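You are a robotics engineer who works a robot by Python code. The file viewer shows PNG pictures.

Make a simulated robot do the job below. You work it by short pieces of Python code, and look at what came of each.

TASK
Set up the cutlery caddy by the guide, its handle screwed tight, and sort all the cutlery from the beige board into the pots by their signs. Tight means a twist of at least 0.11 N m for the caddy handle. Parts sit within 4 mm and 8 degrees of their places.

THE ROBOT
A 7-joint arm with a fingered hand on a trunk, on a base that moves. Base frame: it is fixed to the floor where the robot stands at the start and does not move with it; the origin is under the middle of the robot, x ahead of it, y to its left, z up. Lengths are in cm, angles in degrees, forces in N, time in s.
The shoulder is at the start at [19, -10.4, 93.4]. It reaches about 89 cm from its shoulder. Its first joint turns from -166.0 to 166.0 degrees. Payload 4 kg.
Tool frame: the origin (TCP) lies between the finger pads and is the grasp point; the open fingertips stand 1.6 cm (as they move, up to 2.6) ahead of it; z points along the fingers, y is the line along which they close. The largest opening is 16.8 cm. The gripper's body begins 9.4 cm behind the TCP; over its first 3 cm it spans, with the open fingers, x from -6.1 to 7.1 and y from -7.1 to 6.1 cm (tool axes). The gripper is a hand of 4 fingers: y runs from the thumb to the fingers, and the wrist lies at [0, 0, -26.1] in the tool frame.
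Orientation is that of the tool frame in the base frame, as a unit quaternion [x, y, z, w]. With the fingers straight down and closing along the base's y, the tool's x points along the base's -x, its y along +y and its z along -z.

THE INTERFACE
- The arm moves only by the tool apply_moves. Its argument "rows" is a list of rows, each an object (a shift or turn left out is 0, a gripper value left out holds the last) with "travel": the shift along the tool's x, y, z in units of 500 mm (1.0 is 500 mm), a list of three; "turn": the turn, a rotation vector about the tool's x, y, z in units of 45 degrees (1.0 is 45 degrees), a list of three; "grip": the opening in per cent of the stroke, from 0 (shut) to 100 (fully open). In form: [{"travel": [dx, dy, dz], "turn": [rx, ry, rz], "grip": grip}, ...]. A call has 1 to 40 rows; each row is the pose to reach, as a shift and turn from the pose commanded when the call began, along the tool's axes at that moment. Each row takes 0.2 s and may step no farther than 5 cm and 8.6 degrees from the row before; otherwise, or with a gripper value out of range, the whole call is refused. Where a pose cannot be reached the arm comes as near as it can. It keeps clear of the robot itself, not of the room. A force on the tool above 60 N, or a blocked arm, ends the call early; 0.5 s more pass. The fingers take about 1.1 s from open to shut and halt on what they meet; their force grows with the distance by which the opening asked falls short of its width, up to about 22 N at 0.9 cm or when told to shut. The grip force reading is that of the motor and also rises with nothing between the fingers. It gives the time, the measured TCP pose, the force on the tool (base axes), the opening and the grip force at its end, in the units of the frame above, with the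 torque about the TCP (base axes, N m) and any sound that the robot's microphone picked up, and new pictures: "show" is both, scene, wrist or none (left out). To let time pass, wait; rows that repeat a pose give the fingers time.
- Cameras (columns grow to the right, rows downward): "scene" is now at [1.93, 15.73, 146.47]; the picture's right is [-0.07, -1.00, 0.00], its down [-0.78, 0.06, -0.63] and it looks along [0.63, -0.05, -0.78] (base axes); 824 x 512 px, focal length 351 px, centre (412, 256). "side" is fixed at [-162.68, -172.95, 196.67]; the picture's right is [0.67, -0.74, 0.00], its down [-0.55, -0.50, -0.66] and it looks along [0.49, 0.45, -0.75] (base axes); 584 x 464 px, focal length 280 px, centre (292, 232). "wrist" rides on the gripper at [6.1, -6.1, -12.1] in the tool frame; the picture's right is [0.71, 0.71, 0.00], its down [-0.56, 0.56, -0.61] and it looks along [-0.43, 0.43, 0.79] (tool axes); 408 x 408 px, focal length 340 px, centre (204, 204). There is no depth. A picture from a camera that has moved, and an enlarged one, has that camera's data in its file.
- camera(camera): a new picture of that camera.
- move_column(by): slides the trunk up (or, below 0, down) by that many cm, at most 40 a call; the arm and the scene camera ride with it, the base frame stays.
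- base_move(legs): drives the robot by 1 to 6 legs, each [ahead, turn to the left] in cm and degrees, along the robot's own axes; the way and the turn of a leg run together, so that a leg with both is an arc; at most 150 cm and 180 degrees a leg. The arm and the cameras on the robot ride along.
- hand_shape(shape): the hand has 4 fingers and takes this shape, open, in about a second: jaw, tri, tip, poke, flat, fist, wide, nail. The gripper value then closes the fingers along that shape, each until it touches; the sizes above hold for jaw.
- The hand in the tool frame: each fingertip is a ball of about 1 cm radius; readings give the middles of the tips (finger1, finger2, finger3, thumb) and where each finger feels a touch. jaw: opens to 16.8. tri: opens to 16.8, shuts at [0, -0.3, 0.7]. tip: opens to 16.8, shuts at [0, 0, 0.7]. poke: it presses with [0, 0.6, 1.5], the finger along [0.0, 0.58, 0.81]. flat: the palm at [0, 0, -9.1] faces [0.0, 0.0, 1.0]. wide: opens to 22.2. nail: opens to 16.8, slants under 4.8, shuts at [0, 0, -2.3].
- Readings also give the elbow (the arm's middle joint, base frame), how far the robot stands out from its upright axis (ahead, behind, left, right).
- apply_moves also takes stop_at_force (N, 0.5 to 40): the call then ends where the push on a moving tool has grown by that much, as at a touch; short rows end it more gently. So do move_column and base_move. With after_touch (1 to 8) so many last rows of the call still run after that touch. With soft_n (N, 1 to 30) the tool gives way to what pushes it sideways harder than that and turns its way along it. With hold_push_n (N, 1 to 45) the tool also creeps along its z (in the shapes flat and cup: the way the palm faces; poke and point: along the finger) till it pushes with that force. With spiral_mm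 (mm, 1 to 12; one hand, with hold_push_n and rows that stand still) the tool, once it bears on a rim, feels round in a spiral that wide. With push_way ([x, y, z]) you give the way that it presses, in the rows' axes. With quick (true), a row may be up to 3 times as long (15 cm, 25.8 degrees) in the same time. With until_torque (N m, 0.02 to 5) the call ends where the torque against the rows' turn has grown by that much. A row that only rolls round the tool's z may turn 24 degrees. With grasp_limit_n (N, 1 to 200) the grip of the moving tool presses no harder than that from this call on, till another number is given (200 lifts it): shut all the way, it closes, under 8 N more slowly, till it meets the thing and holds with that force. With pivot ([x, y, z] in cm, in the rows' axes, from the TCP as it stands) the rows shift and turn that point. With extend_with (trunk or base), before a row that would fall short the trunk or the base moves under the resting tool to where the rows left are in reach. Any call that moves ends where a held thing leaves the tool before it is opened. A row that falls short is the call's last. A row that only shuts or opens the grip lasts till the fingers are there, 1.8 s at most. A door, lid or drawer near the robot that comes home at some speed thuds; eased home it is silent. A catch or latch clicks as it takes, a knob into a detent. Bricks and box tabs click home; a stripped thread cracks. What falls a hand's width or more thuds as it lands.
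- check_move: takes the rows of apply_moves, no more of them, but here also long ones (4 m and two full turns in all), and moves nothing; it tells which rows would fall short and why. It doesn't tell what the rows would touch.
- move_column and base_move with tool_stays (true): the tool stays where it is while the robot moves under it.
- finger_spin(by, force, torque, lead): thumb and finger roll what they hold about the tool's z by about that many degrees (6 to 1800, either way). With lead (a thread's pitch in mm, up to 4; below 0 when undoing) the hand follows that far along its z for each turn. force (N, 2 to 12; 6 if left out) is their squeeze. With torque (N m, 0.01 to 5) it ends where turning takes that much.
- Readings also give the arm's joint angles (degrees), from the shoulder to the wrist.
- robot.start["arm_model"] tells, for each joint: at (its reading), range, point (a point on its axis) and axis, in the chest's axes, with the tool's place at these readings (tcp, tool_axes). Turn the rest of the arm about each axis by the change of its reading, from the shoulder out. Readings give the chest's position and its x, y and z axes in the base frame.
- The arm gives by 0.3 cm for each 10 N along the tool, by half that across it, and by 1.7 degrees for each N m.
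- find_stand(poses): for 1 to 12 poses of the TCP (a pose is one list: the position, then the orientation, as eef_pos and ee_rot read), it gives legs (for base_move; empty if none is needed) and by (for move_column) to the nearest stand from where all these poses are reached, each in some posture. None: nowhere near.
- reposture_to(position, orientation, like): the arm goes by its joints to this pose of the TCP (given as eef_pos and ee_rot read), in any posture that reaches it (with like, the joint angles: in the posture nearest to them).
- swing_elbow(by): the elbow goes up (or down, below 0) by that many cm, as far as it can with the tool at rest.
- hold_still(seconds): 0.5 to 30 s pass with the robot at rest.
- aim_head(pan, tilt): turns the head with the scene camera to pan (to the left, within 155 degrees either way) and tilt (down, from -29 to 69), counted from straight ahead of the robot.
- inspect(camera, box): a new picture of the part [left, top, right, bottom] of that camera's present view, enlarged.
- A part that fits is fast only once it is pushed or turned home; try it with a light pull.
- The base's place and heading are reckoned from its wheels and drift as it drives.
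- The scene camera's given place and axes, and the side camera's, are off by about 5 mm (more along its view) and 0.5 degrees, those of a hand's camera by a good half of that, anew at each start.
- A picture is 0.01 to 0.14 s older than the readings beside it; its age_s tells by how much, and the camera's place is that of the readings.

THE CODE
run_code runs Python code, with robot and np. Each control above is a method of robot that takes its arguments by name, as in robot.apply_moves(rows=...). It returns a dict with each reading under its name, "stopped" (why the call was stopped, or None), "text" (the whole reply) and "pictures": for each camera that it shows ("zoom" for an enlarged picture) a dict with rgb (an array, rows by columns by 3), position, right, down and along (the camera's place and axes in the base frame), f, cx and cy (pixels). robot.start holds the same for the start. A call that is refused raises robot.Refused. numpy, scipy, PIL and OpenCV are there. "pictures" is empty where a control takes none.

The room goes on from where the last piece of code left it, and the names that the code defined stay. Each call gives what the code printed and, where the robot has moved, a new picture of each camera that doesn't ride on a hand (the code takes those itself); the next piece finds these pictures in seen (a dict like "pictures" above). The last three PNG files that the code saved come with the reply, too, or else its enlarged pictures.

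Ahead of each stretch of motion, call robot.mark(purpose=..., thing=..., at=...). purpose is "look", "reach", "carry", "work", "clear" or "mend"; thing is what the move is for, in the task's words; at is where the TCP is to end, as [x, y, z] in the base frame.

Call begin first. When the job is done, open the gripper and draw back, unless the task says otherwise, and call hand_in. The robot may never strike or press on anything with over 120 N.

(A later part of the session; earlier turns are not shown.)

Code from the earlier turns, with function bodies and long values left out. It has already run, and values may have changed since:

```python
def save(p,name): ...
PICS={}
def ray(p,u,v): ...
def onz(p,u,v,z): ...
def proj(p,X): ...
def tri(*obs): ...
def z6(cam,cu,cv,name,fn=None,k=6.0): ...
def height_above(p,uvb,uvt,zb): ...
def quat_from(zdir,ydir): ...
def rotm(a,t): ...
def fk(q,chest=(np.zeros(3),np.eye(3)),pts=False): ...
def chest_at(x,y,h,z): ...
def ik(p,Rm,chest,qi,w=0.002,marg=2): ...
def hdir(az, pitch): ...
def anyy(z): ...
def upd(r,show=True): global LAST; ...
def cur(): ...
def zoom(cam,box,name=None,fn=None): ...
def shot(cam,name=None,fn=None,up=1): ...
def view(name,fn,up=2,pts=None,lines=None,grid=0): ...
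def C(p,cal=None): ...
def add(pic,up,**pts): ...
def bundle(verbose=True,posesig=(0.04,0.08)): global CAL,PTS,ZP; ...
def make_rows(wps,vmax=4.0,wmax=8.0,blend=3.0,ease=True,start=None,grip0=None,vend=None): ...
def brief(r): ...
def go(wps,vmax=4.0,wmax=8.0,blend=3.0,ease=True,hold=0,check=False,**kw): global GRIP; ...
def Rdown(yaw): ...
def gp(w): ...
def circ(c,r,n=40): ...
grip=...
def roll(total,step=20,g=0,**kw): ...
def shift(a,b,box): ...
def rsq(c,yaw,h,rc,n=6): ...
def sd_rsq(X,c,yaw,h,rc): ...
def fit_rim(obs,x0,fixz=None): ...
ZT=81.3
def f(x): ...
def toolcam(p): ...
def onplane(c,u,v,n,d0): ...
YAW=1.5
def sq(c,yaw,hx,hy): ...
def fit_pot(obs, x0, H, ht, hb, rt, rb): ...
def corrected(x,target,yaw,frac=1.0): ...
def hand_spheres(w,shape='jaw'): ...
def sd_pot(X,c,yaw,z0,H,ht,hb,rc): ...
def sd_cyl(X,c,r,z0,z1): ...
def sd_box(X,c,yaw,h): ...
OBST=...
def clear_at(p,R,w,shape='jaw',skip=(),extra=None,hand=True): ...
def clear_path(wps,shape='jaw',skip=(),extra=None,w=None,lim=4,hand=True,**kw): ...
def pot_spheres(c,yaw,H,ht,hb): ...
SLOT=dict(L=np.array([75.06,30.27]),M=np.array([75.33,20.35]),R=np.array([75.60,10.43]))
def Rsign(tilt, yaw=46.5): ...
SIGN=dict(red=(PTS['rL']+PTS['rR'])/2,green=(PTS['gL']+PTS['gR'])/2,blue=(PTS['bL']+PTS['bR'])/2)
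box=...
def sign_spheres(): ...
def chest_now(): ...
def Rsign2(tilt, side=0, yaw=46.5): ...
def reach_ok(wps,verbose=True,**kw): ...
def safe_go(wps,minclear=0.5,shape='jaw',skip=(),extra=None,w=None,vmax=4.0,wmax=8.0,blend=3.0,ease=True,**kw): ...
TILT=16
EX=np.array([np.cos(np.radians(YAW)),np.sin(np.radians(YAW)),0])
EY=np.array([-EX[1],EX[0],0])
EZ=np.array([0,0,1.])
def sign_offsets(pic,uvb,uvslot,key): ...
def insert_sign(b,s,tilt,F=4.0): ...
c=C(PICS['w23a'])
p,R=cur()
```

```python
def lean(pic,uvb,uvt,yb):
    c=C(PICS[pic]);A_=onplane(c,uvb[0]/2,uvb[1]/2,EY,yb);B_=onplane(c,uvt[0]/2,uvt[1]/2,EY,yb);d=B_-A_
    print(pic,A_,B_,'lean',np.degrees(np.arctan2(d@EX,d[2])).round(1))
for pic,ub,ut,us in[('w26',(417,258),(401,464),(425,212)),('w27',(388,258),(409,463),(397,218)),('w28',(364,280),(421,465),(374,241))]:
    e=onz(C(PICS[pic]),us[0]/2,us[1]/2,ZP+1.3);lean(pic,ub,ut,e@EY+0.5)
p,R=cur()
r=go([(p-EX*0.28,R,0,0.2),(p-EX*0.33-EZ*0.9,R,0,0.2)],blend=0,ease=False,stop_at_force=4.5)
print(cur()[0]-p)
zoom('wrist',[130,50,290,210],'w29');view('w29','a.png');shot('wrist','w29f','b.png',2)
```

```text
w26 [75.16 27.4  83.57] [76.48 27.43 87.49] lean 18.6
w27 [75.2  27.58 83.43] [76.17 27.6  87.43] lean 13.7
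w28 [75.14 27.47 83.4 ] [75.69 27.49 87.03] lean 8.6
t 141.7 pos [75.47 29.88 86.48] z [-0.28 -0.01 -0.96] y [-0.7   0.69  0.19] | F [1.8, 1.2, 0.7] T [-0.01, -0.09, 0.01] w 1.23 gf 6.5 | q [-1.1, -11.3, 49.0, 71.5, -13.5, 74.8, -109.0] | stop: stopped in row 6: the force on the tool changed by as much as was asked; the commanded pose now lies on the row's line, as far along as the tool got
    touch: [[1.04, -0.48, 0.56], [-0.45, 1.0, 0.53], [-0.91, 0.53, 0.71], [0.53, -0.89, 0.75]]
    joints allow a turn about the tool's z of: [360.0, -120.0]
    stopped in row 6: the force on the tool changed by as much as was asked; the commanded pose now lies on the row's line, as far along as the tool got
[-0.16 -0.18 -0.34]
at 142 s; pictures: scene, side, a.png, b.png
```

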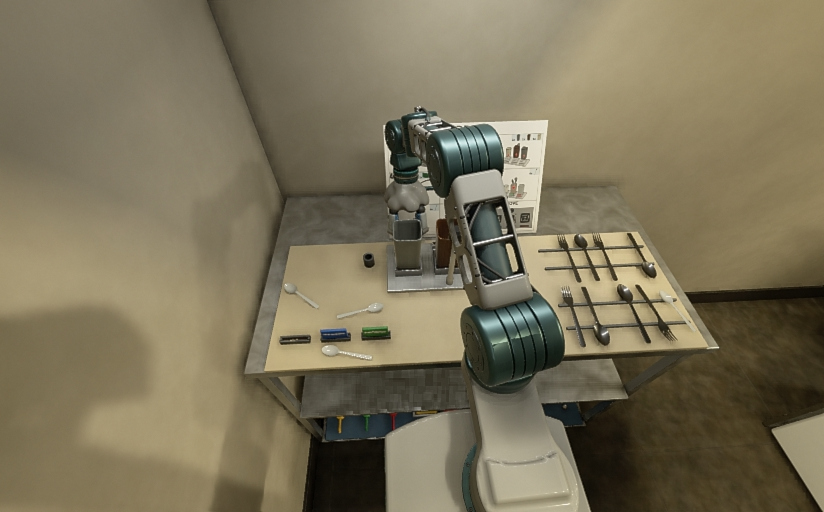

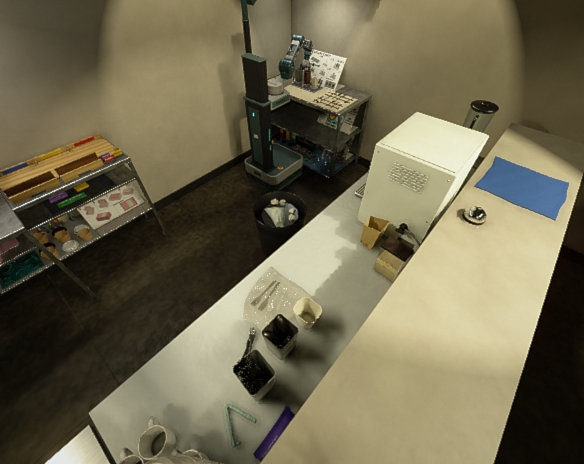

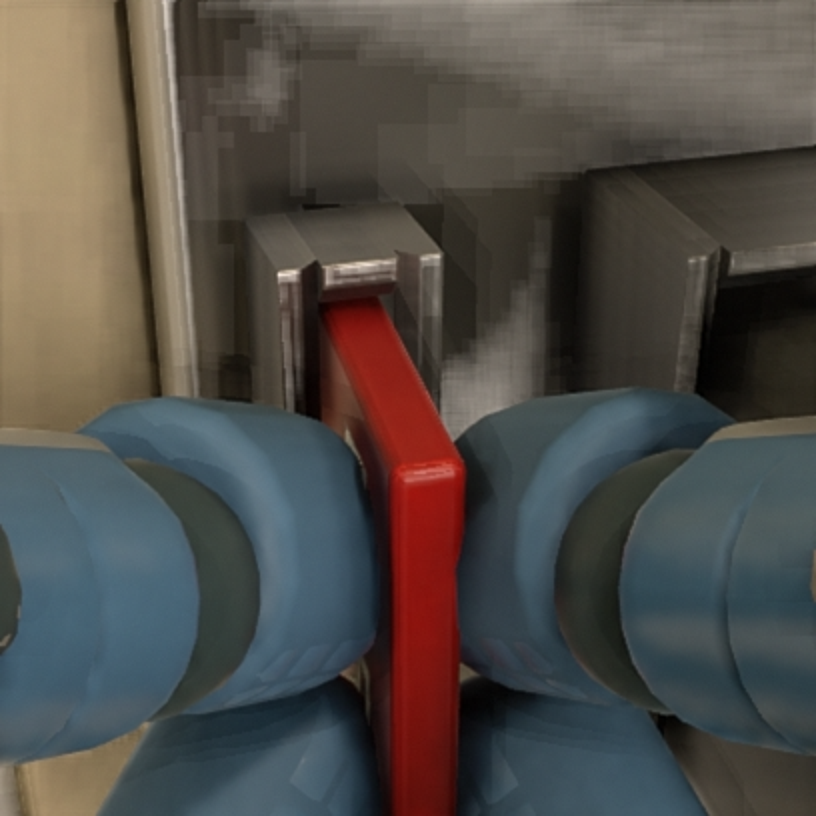

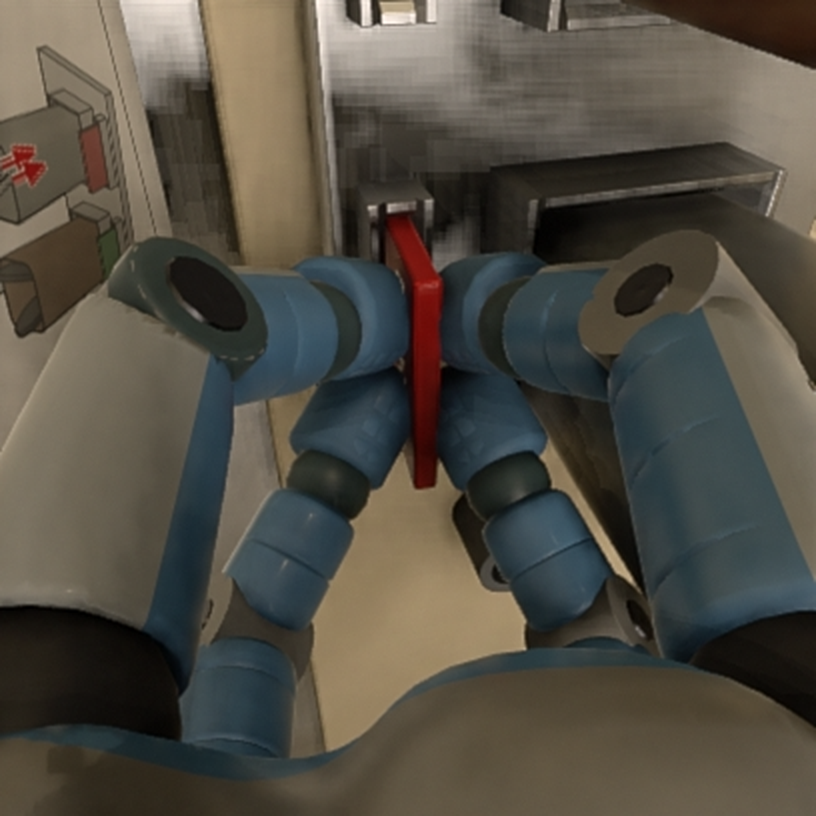

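```python
robot.mark(purpose='clear',thing='FORKS sign',at=[77.2,30.3,90.3])
grip(gp(2.6))
zoom('wrist',[130,50,290,210],'w30');view('w30','a.png')
p,R=cur()
r=safe_go([(p+[0.35,0.1,1.4],R,gp(2.6),1.0),([77.3,30.6,90.0],Rsign2(14,0.5),gp(2.6),2)],minclear=-0.3,skip=('table',),blend=2)
zoom('wrist',[120,30,280,190],'w31');view('w31','b.png',lines=box([*SLOT['L'],ZP+4.35],YAW,0.25,2.7,4.35))
```

```text
t 143.0 pos [75.33 30.13 86.46] z [-0.28 -0.01 -0.96] y [-0.7   0.69  0.2 ] | F [0.0, 0.7, 0.8] T [0.01, 0.0, -0.01] w 2.68 gf 0.0 | q [-1.2, -11.2, 49.1, 71.5, -13.6, 74.9, -108.9] | stop: None
    mean force: [0.75, 0.07, 0.16]
    joints allow a turn about the tool's z of: [360.0, -120.0]
[[2.3, 0.03, 0.64], [-0.01, 2.32, 0.66], [-2.31, -0.01, 0.71], [-0.03, -2.24, 0.71]]
4 rows; clearances: {'guide': (2.7, 0), 'plate': (2.0, 0), 'sockets': (0.9, 0), 'brown': (1.7, 0), 'grey': (0.0, 0)}
t 144.3 pos [77.36 30.61 89.99] z [-0.24 -0.01 -0.97] y [-0.7   0.69  0.17] | F [0.8, 0.2, 0.5] T [0.01, 0.01, -0.05] w 2.62 gf 0.0 | q [-2.9, -8.8, 48.3, 64.9, -16.2, 80.2, -106.7] | stop: None
    joints allow a turn about the tool's z of: [360.0, -110.0]
at 144 s; pictures: scene, side, a.png, b.png
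```

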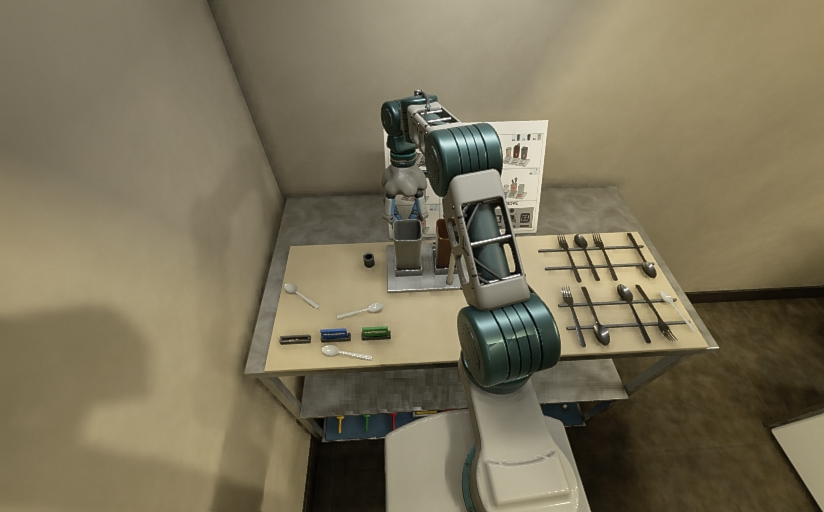

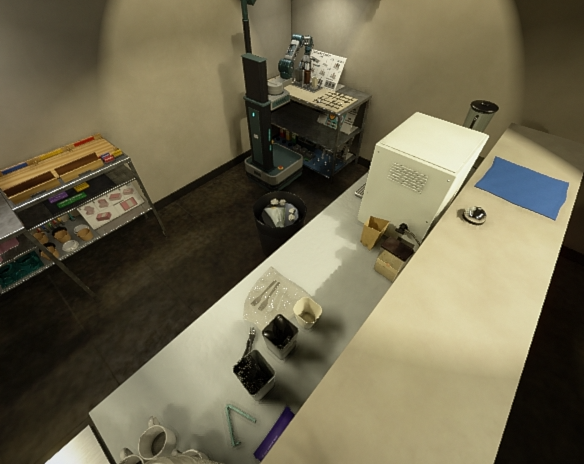

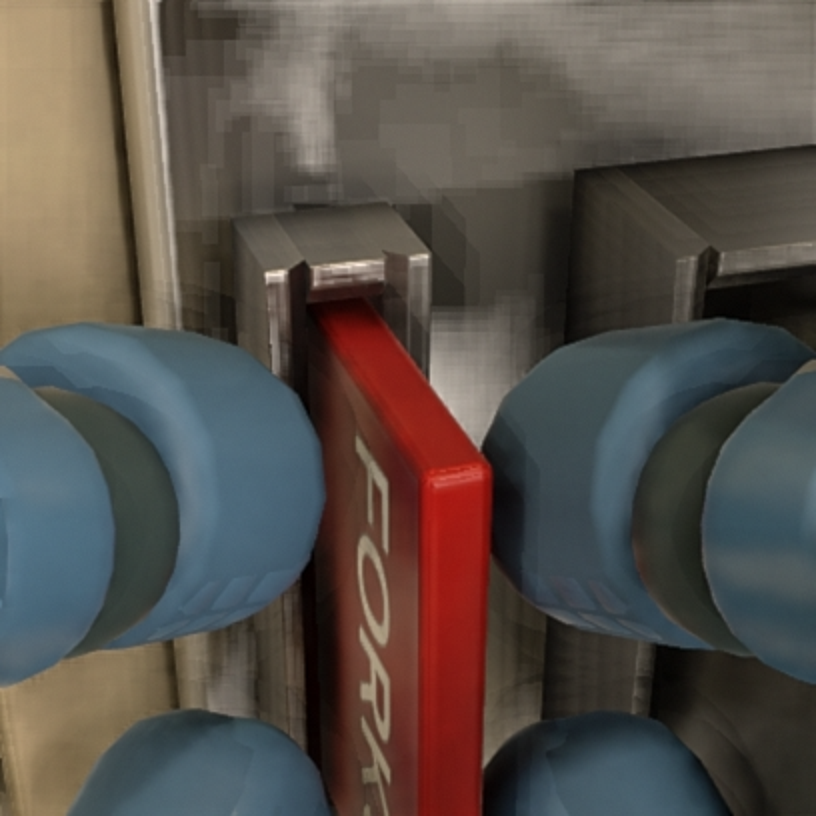

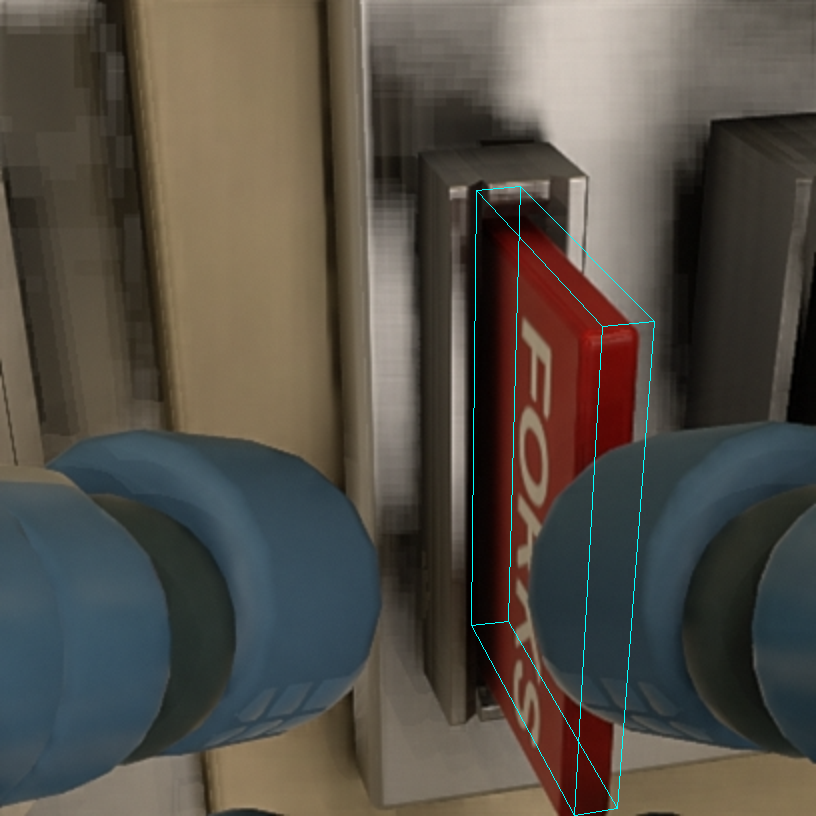

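```python
OBST['red']=lambda X:sd_box(X,[*SLOT['L'],ZP+2.2],YAW,[0.3,2.7,2.2])
s_=SIGN['green']+[-0.12,0.12,0];R=Rdown(46.5)
robot.mark(purpose='reach',thing='SPOONS sign',at=[s_[0],s_[1],85.35])
wps=[([77.2,35,90.3],Rsign2(13,1.5),gp(2.6),3),([74.5,42,91],Rsign2(8,2),gp(3),3.5),([64,42,91.5],R,gp(4)),([s_[0]+1.0,s_[1]+0.3,90.3],R,gp(4.8)),([s_[0],s_[1],88.6],R,gp(4.8),2)]
if safe_go(wps,minclear=0.4,skip=('table',)):
    zoom('wrist',[125,50,285,210],'w32');view('w32','a.png',lines=box([s_[0],s_[1],85.65],YAW,0.26,2.7,4.35))
```

```text
12 rows; clearances: {'guide': (3.1, 0), 'brown': (3.2, 0), 'grey': (-0.1, 2), 'red': (1.9, 0)}
NOT RUN
at 144 s; pictures: scene, side
```

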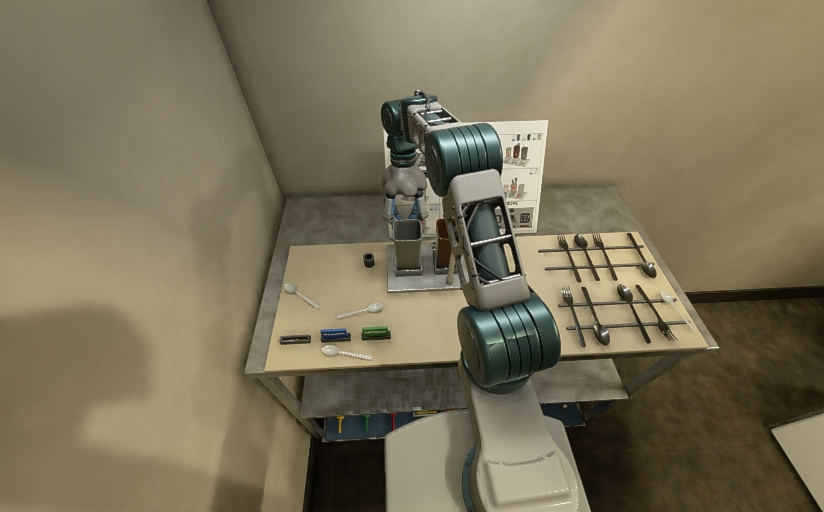

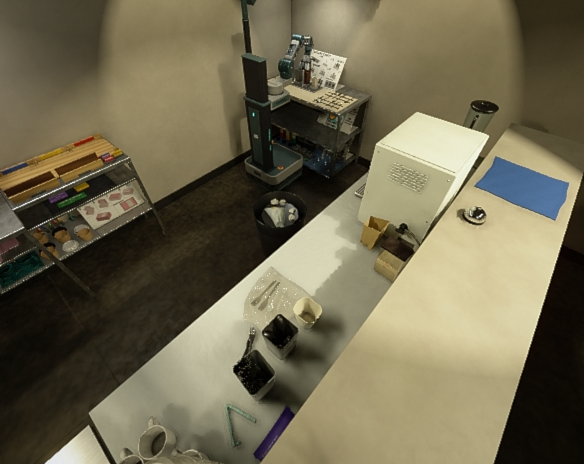

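```python
wps=[([77.9,36.5,90.2],Rsign2(12,2),gp(2.6),3),([75,42.5,91],Rsign2(7,2),gp(3),3.5),([64,42.5,91.5],R,gp(4)),([s_[0]+1.0,s_[1]+0.3,90.3],R,gp(4.8)),([s_[0],s_[1],88.6],R,gp(4.8),2)]
if safe_go(wps,minclear=0.4,skip=('table',)):
    zoom('wrist',[125,50,285,210],'w32');view('w32','a.png',lines=box([s_[0],s_[1],85.65],YAW,0.26,2.7,4.35))
```

```text
13 rows; clearances: {'guide': (2.8, 1), 'brown': (3.2, 0), 'grey': (0.9, 2), 'red': (1.9, 0)}
t 147.3 pos [49.92 37.65 88.54] z [-0. -0. -1.] y [-0.73  0.69  0.  ] | F [0.5, -0.3, 0.3] T [0.0, -0.02, 0.03] w 4.77 gf 0.1 | q [-4.9, -48.6, 0.2, 140.7, 0.0, 39.2, -80.7] | stop: None
    joints allow a turn about the tool's z of: [260.0, -90.0]
at 147 s; pictures: scene, side, a.png
```

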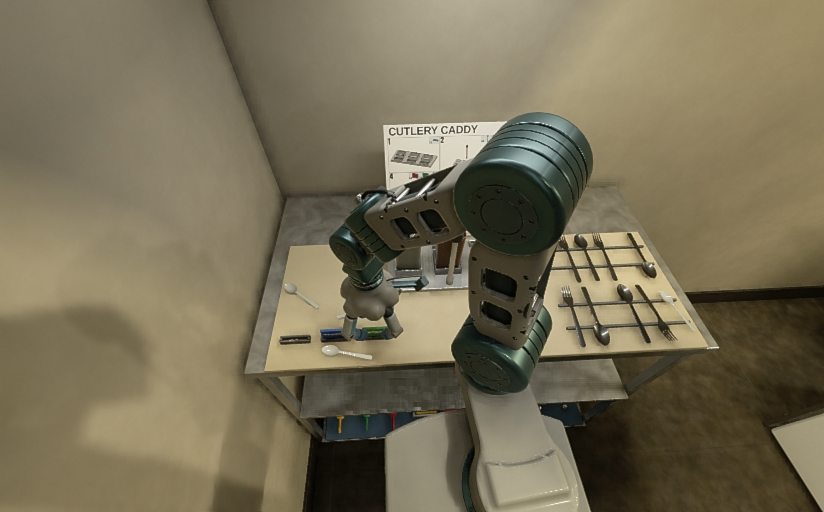

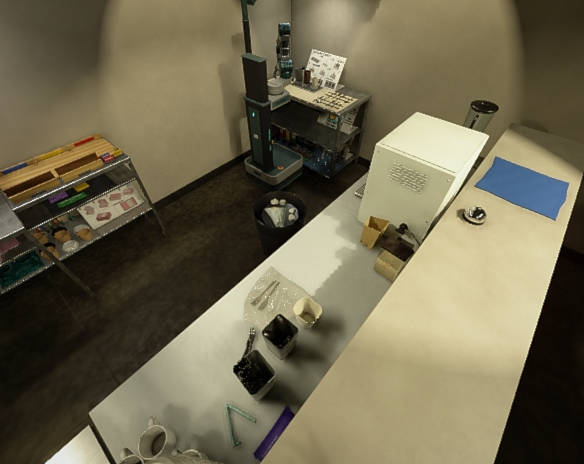

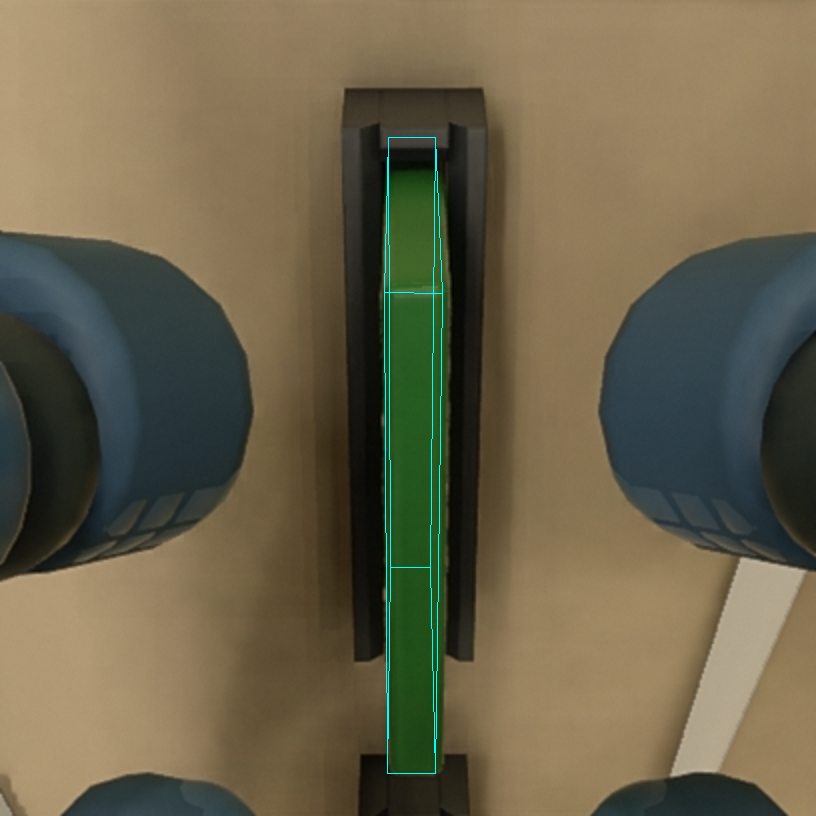

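```python
go([([s_[0]-0.02,s_[1],85.35],Rdown(46.5),gp(3.4),1.5)])
r=grip(0,grasp_limit_n=5)
zoom('wrist',[130,50,290,210],'w33')
p,R=cur();BT=np.array([0,0,p[2]-ZT-0.05]);Rt=Rsign2(TILT);S_=SLOT['M']
ph=np.array([S_[0]+0.1,S_[1],84.7])-Rt.apply(BT)
wps=[(p+[0,0,2.4],R,0,1.5),(p+[3,0.8,5.6],R,0,3),([65,42.5,91.6],R,0),([75,42.3,91.2],Rsign2(7,2),0),([78,36,90.8],Rsign2(12,2),0,3.5),([77.9,25,90.6],Rsign2(13,0.5),0,3.5),(ph+[0.8,0.5,0.9],Rt,0,2),(ph,Rt,0,1.0)]
if 1.0<r['width']<1.6:
    robot.mark(purpose='carry',thing='SPOONS sign',at=(ph-[0.9,0,2.1]).tolist())
    if safe_go(wps,minclear=0.4,skip=('table',),extra=sign_spheres(),w=1.3,blend=2):
        zoom('wrist',[130,50,290,210],'w34')
        ln=[sq([*S_,ZP],YAW,0.735,3.23),sq([*S_,ZP+1.3],YAW,0.735,3.23)]
        view('w34','a.png',lines=ln)
view('w33','b.png')
```

```text
t 148.6 pos [50.01 37.81 85.32] z [ 0.01 -0.   -1.  ] y [-0.73  0.69 -0.01] | F [-1.4, -0.6, 0.9] T [0.01, -0.06, 0.0] w 3.76 gf 1.5 | q [-0.5, -55.0, 8.3, 139.5, 0.4, 32.1, -78.9] | stop: None
    joints allow a turn about the tool's z of: [260.0, -90.0]
t 150.2 pos [50.01 37.79 85.32] z [ 0.01 -0.   -1.  ] y [-0.73  0.69 -0.01] | F [1.0, -0.5, -0.6] T [0.0, 0.0, 0.01] w 1.17 gf 4.9 | q [-0.5, -55.0, 8.3, 139.5, 0.4, 32.2, -78.9] | stop: None
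    mean force: [-0.08, -0.05, 0.23]
    touch: [[0.98, -0.58, 0.76], [-0.53, 0.99, 0.69], [-1.03, 0.45, 0.63], [0.55, -0.82, 0.54]]
    joints allow a turn about the tool's z of: [260.0, -90.0]
[[1.52, 0.01, 0.57], [0.02, 1.48, 0.63], [-1.55, -0.03, 0.57], [0.03, -1.52, 0.71]]
19 rows; clearances: {'guide': (3.0, 16), 'cup': (3.1, 8), 'plate': (2.2, 18), 'sockets': (2.5, 18), 'cream': (3.4, 18), 'brown': (0.8, 18), 'grey': (1.1, 11), 'red': (1.2, 14)}
t 154.4 pos [76.4  20.25 88.47] z [-0.28 -0.01 -0.96] y [-0.7   0.69  0.2 ] | F [-0.5, -0.5, -0.8] T [0.0, 0.02, -0.01] w 1.19 gf 5.1 | q [14.2, -20.3, 46.7, 71.1, -9.6, 77.9, -118.6] | stop: None
    touch: [[0.9, -0.44, 0.65], [-0.42, 0.94, 0.53], [-0.85, 0.5, 0.57], [0.56, -0.88, 0.59]]
    joints allow a turn about the tool's z of: [360.0, -110.0]
at 154 s; pictures: scene, side, a.png, b.png
```

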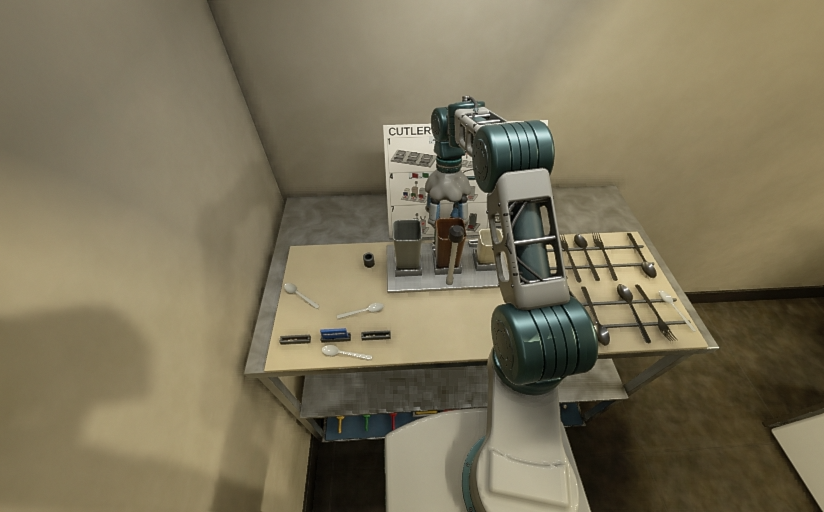

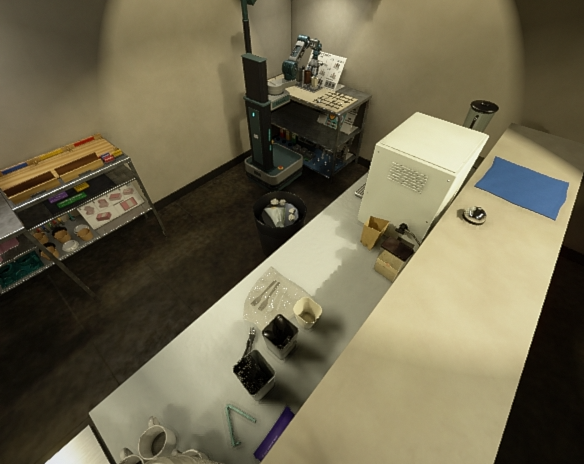

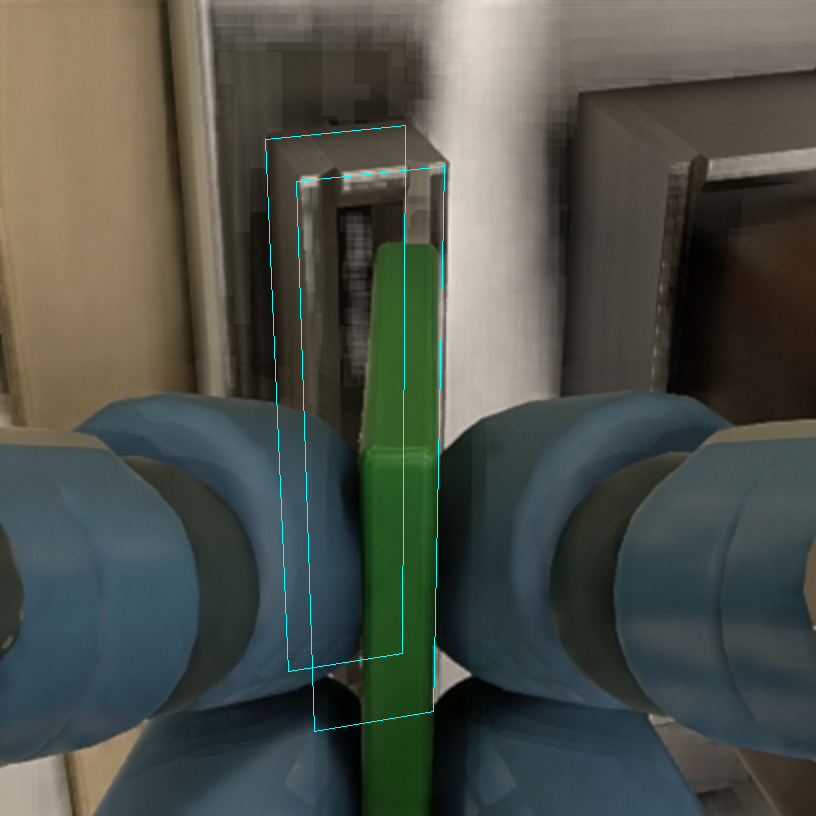

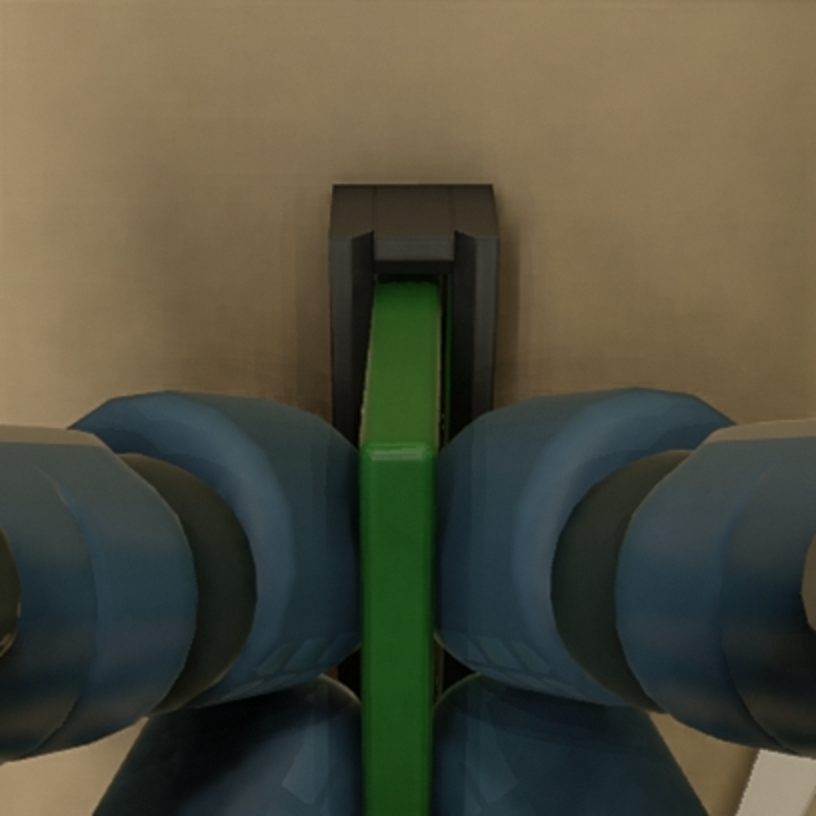

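```python
def insert_sign(b,s,tilt,F=5.0):
    p,R=cur();d=s-b;t=np.radians(tilt);L=BT[2]-0.6
    def at(depth,lean,x0): 
        a=np.radians(lean);return p+d+EX*x0-EX*L*(np.sin(t)-np.sin(a))+EZ*(-depth+L*(np.cos(a)-np.cos(t)))
    wps=[(at(0.0,tilt,0.02),R,0,0.35),(at(0.3,tilt-1,-0.02),R,0,0.25),(at(0.5,6,-0.04),R,0,0.25),(at(0.7,2,-0.04),R,0,0.25),(at(1.75,1.5,-0.04),R,0,0.22)]
    r=go(wps,blend=0,ease=False,stop_at_force=F)
    print('from the seated pose',cur()[0]-at(1.29,1.5,-0.04));return r
b,s=sign_offsets('w34',(406,243),(374,169),'M')
r=insert_sign(b,s,TILT)
zoom('wrist',[130,50,290,210],'w35');view('w35','a.png')
```

```text
sign bottom [75.25 20.18 84.67] tool [0.07 0.01 3.97] slot [75.3  20.31 83.79] model [75.33 20.35] d across -0.06 along -0.13 up 0.88
t 157.4 pos [75.69 20.3  86.36] z [-0.27 -0.01 -0.96] y [-0.7   0.69  0.19] | F [0.6, -0.5, 1.1] T [-0.01, -0.04, -0.01] w 1.31 gf 5.1 | q [15.4, -22.4, 47.2, 74.6, -7.9, 73.8, -119.5] | stop: stopped in row 12: the force on the tool changed by as much as was asked; the commanded pose now lies on the row's line, as far along as the tool got
    touch: [[1.03, -0.47, 0.54], [-0.43, 0.99, 0.51], [-0.92, 0.5, 0.71], [0.52, -0.96, 0.7]]
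    joints allow a turn about the tool's z of: [360.0, -120.0]
    stopped in row 12: the force on the tool changed by as much as was asked; the commanded pose now lies on the row's line, as far along as the tool got
from the seated pose [ 0.12 -0.06 -0.07]
at 157 s; pictures: scene, side, a.png
```

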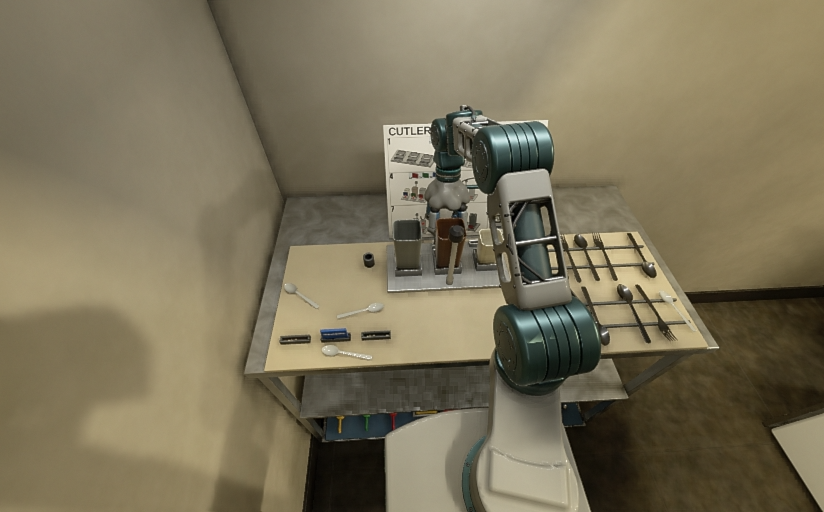

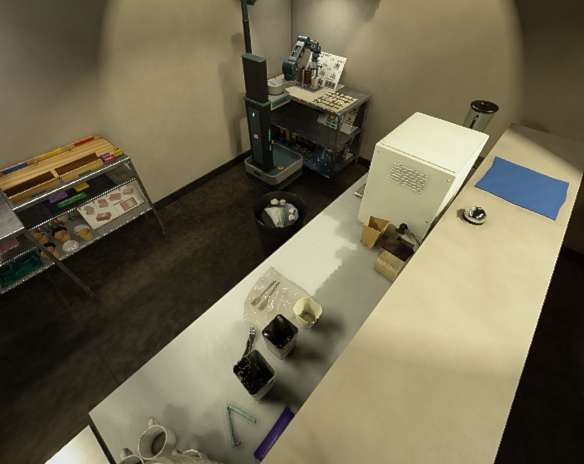

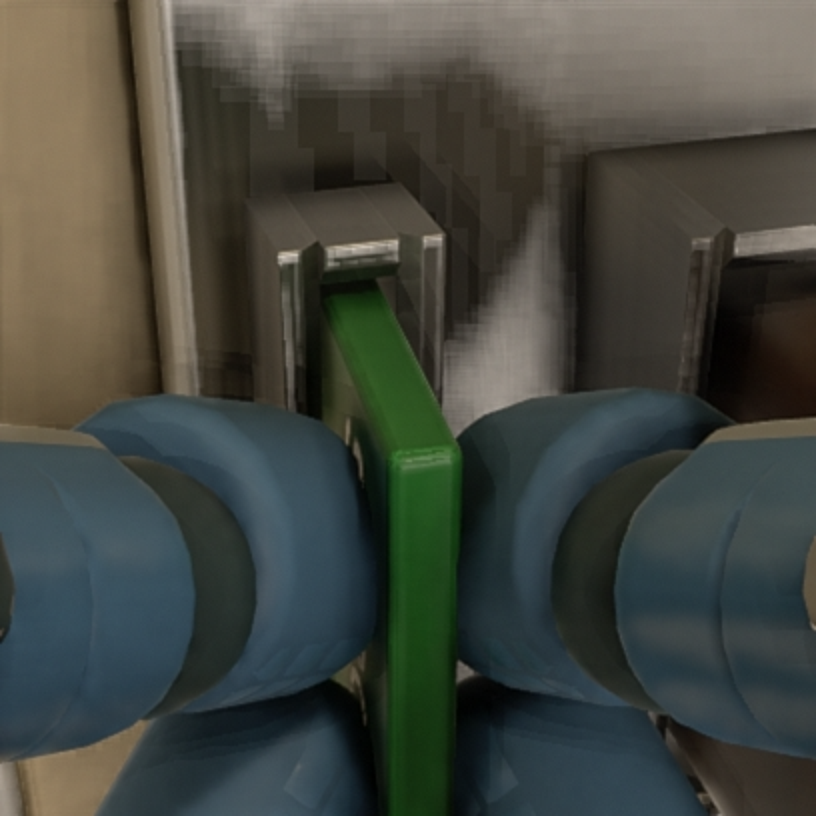

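```python
OBST['green']=lambda X:sd_box(X,[*SLOT['M'],ZP+2.2],YAW,[0.3,2.7,2.2])
robot.mark(purpose='clear',thing='SPOONS sign',at=[77.6,21,90])
grip(gp(2.8))
zoom('wrist',[130,50,290,210],'w36');view('w36','b.png',lines=box([*SLOT['M'],ZP+4.35],YAW,0.28,2.7,4.35))
p,R=cur();s_=SIGN['blue']+[-0.13,0.15,0];Rd=Rdown(46.5)
robot.mark(purpose='reach',thing='TEASPOONS sign',at=[s_[0],s_[1],85.35])
wps=[(p+[0.15,0,1.7],R,gp(2.8),0.9),([77.6,20.8,89.8],Rsign2(15,0),gp(2.6),1.6),([78,26,90.3],Rsign2(13,0.5),gp(2.6),3.5),([78,36.5,90.3],Rsign2(12,2),gp(2.6),3.5),([75,43,91],Rsign2(7,2),gp(3),3.5),([63,46,91.5],Rd,gp(4)),([s_[0]+1.0,s_[1],90.3],Rd,gp(4.8)),([s_[0],s_[1],88.6],Rd,gp(4.8),2)]
if safe_go(wps,minclear=-0.3,skip=('table','green'),blend=2):
    zoom('wrist',[125,50,285,210],'w37');view('w37','a.png',lines=box([s_[0],s_[1],85.65],YAW,0.28,2.7,4.35))
```

```text
t 158.4 pos [75.66 20.31 86.31] z [-0.27 -0.01 -0.96] y [-0.7   0.69  0.19] | F [-0.1, 0.8, 0.3] T [0.0, 0.05, -0.04] w 2.86 gf 0.0 | q [15.3, -22.4, 47.3, 74.6, -8.0, 73.8, -119.5] | stop: None
    mean force: [0.65, -0.26, 0.91]
    joints allow a turn about the tool's z of: [360.0, -120.0]
[[2.38, 0.01, 0.72], [-0.05, 2.47, 0.67], [-2.42, -0.02, 0.73], [0.0, -2.44, 0.65]]
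19 rows; clearances: {'guide': (2.6, 0), 'plate': (1.9, 0), 'sockets': (0.7, 0), 'cream': (2.3, 0), 'brown': (0.1, 0), 'grey': (1.0, 9), 'red': (2.1, 5)}
t 162.7 pos [49.61 46.55 88.73] z [-0.  0. -1.] y [-0.72  0.69  0.  ] | F [-0.2, -0.4, -0.2] T [0.0, 0.02, 0.01] w 4.69 gf 0.0 | q [-5.6, -56.5, 13.4, 122.6, -0.4, 44.1, -71.5] | stop: None
    joints allow a turn about the tool's z of: [260.0, -100.0]
at 163 s; pictures: scene, side, b.png, a.png
```

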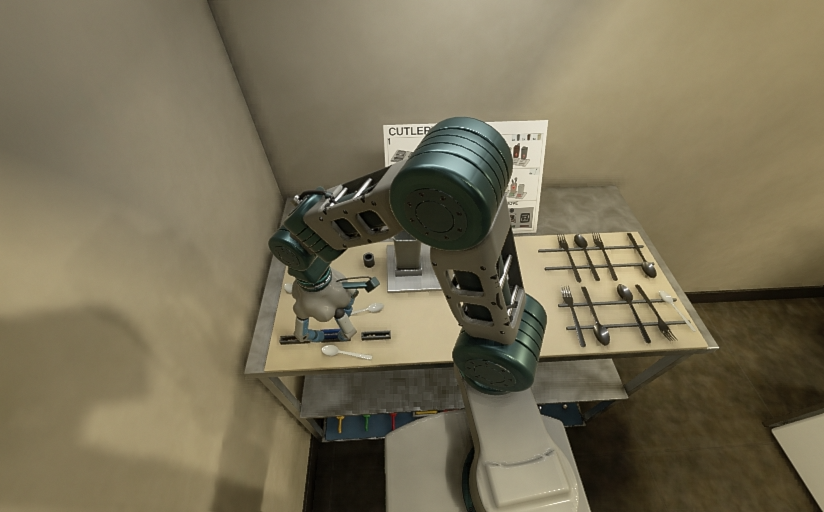

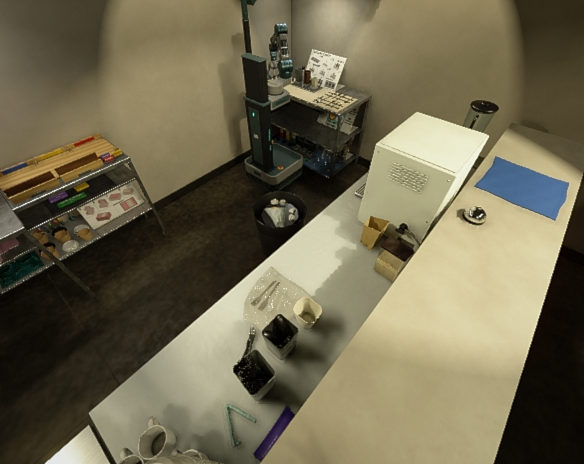

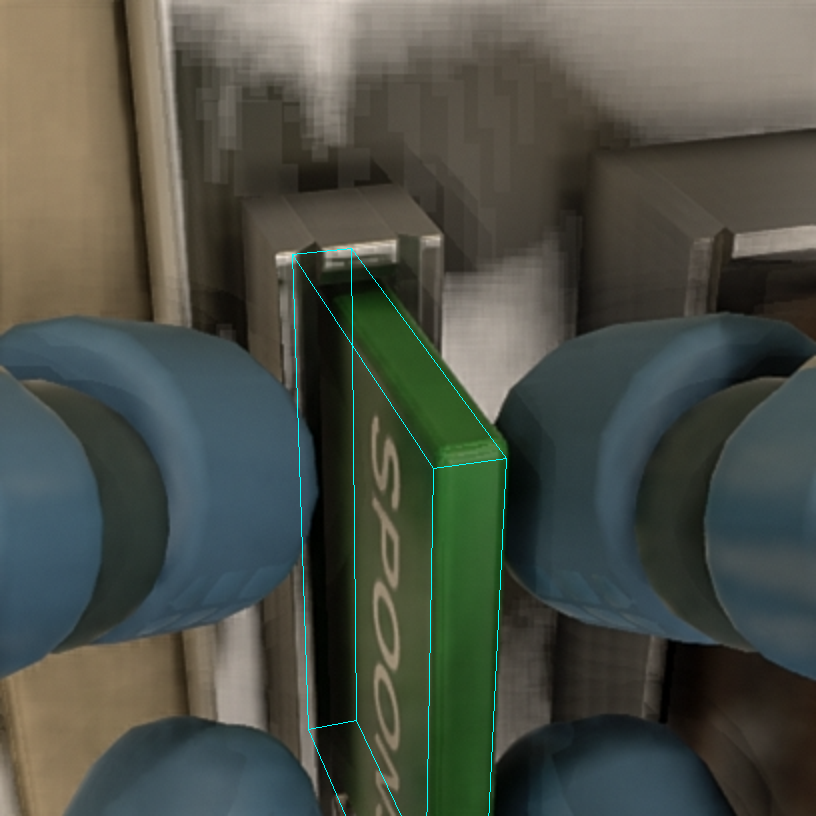

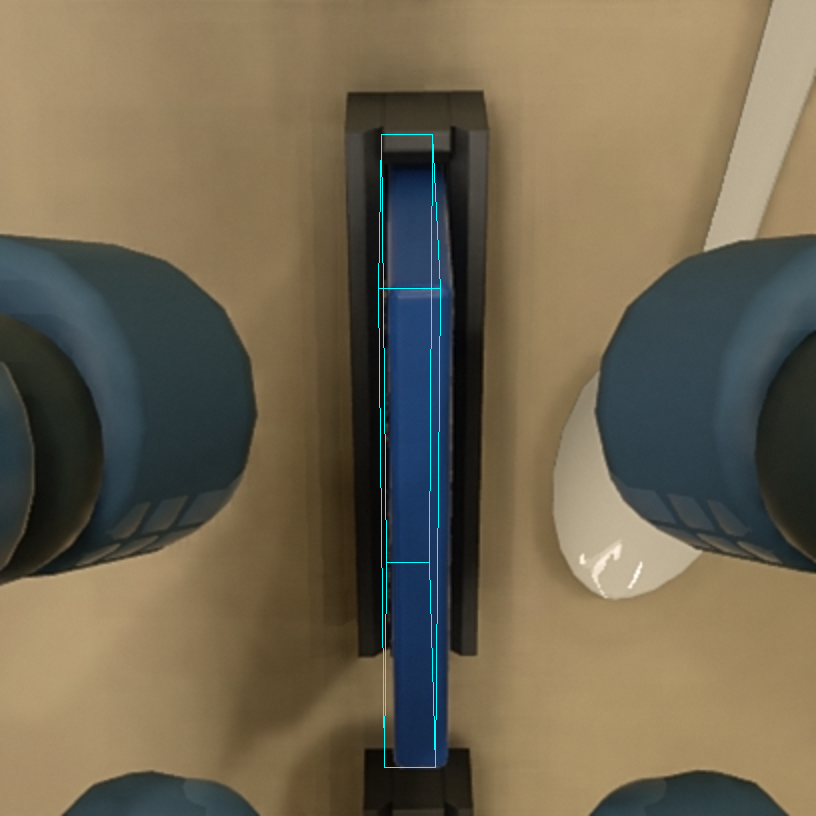

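```python
go([([49.66,46.58,85.35],Rdown(46.5),gp(3.4),1.5)])
r=grip(0,grasp_limit_n=5)
TILT=13
p,R=cur();BT=np.array([0,0,p[2]-ZT-0.05]);Rt=Rsign2(TILT);S_=SLOT['R']
ph=np.array([S_[0]+0.1,S_[1],84.7])-Rt.apply(BT)
wps=[(p+[0,0,2.4],R,0,1.5),(p+[3,-0.3,5.6],R,0,3),([65,44.5,91.6],R,0),([75,42.3,91.2],Rsign2(7,2),0),([78,36,90.9],Rsign2(12,2),0,3.5),([78.1,25,90.8],Rsign2(12.5,0.5),0,4),([78.2,13,90.6],Rsign2(13,0),0,3.5),(ph+[0.8,0.3,0.9],Rt,0,2),(ph,Rt,0,1.0)]
if 1.0<r['width']<1.6:
    robot.mark(purpose='carry',thing='TEASPOONS sign',at=(ph-[0.7,0,2.1]).tolist())
    if safe_go(wps,minclear=0.4,skip=('table',),extra=sign_spheres(),w=1.3,blend=2):
        zoom('wrist',[130,50,290,210],'w38')
        ln=[sq([*S_,ZP],YAW,0.735,3.23),sq([*S_,ZP+1.3],YAW,0.735,3.23)]
        view('w38','a.png',lines=ln);shot('wrist','w38f','b.png',2)
```

```text
t 164.0 pos [49.75 46.72 85.39] z [ 0. -0. -1.] y [-0.73  0.68 -0.  ] | F [0.2, 0.1, 0.3] T [0.02, -0.01, 0.04] w 3.53 gf 0.1 | q [-5.8, -56.6, 18.5, 123.9, 0.2, 37.5, -72.2] | stop: None
    joints allow a turn about the tool's z of: [260.0, -100.0]
t 165.5 pos [49.76 46.69 85.38] z [ 0. -0. -1.] y [-0.73  0.68 -0.  ] | F [0.1, -0.3, 0.8] T [-0.01, 0.02, 0.01] w 1.33 gf 5.0 | q [-5.8, -56.6, 18.5, 123.9, 0.2, 37.6, -72.2] | stop: None
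    mean force: [-0.08, -0.24, 0.33]
    touch: [[1.0, -0.47, 0.66], [-0.48, 1.04, 0.62], [-0.95, 0.53, 0.62], [0.62, -0.89, 0.59]]
    joints allow a turn about the tool's z of: [260.0, -100.0]
[[1.54, -0.03, 0.65], [-0.01, 1.56, 0.58], [-1.44, 0.06, 0.57], [0.0, -1.4, 0.6]]
21 rows; clearances: {'guide': (3.2, 11), 'cup': (3.0, 8), 'plate': (2.2, 20), 'sockets': (3.0, 20), 'cream': (1.1, 20), 'brown': (1.3, 17), 'grey': (1.1, 11), 'red': (1.5, 11), 'green': (1.3, 17)}
t 170.0 pos [76.57 10.23 88.57] z [-0.23 -0.   -0.97] y [-0.7   0.69  0.16] | F [0.0, -0.8, -0.3] T [-0.04, 0.01, 0.01] w 1.34 gf 5.1 | q [26.5, -26.1, 44.4, 74.3, -1.2, 74.5, -133.0] | stop: None
    touch: [[0.97, -0.51, 0.63], [-0.49, 0.95, 0.61], [-0.9, 0.47, 0.58], [0.51, -0.92, 0.59]]
    joints allow a turn about the tool's z of: [360.0, -110.0]
at 170 s; pictures: scene, side, a.png, b.png
```

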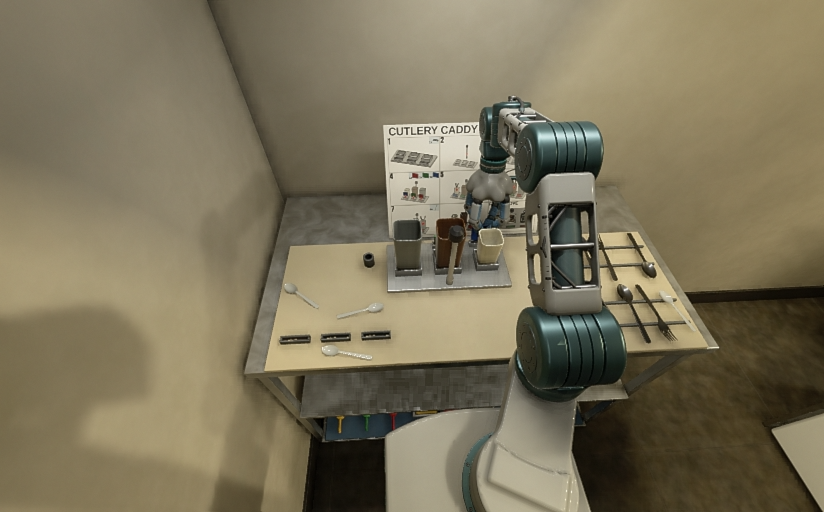

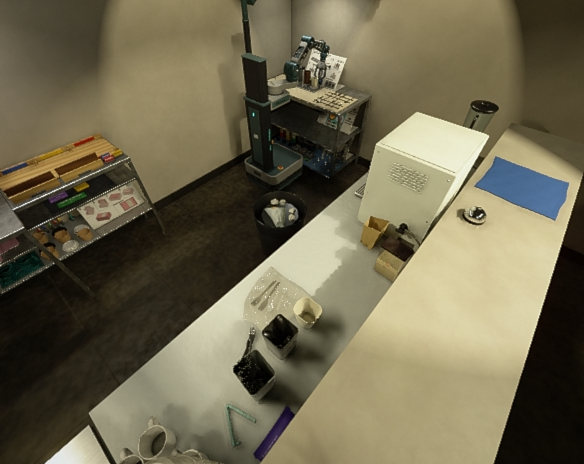

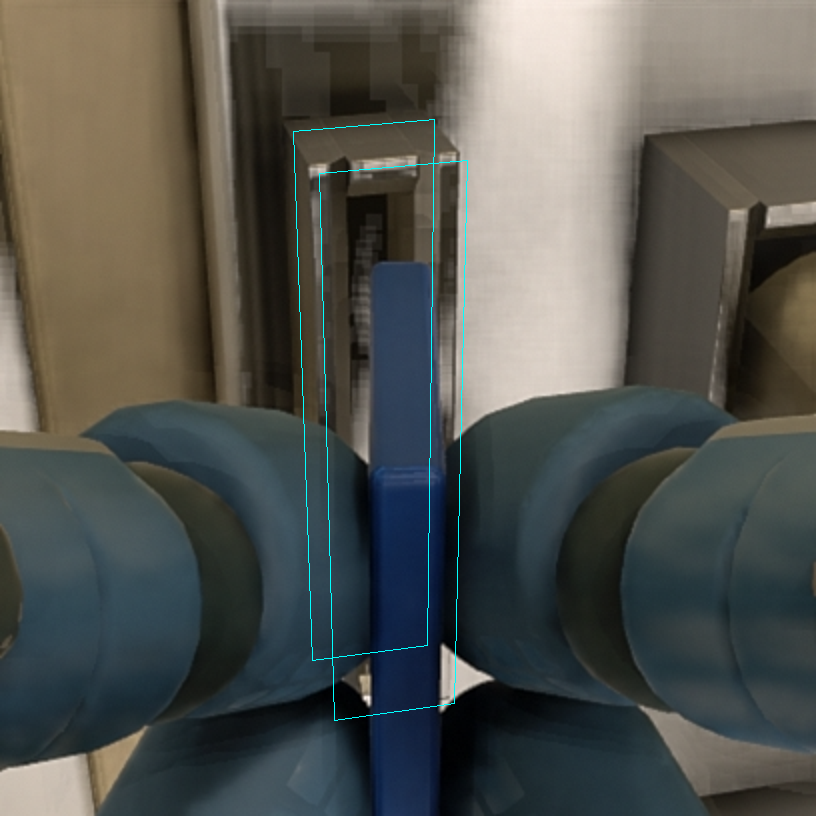

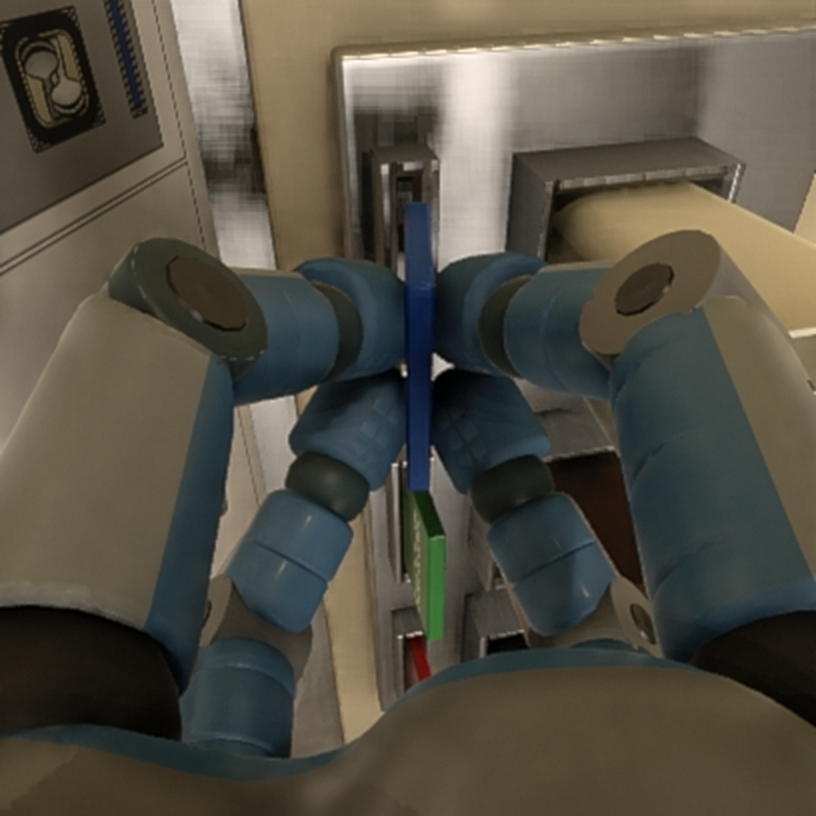

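```python
b,s=sign_offsets('w38',(401,262),(384,158),'R')
r=insert_sign(b,s,TILT)
zoom('wrist',[130,50,290,210],'w39');view('w39','a.png')
z6('scene',660,300,'s39r','b.png',k=8)
```

```text
sign bottom [75.73 10.51 84.62] tool [-0.27  0.15  4.04] slot [75.7  10.34 83.79] model [75.6  10.43] d across 0.03 along 0.17 up 0.83
t 173.1 pos [75.88  9.97 86.44] z [-0.23 -0.   -0.97] y [-0.7   0.69  0.16] | F [1.6, -1.0, 1.1] T [0.01, -0.11, 0.02] w 1.25 gf 4.7 | q [27.5, -27.2, 44.9, 77.7, -1.0, 70.4, -133.0] | stop: stopped in row 12: the force on the tool changed by as much as was asked; the commanded pose now lies on the row's line, as far along as the tool got
    touch: [[1.06, -0.45, 0.54], [-0.51, 0.98, 0.5], [-0.92, 0.48, 0.75], [0.47, -0.82, 0.68]]
    joints allow a turn about the tool's z of: [360.0, -110.0]
    stopped in row 12: the force on the tool changed by as much as was asked; the commanded pose now lies on the row's line, as far along as the tool got
from the seated pose [ 0.06 -0.07 -0.1 ]
at 173 s; pictures: scene, side, a.png, b.png
```

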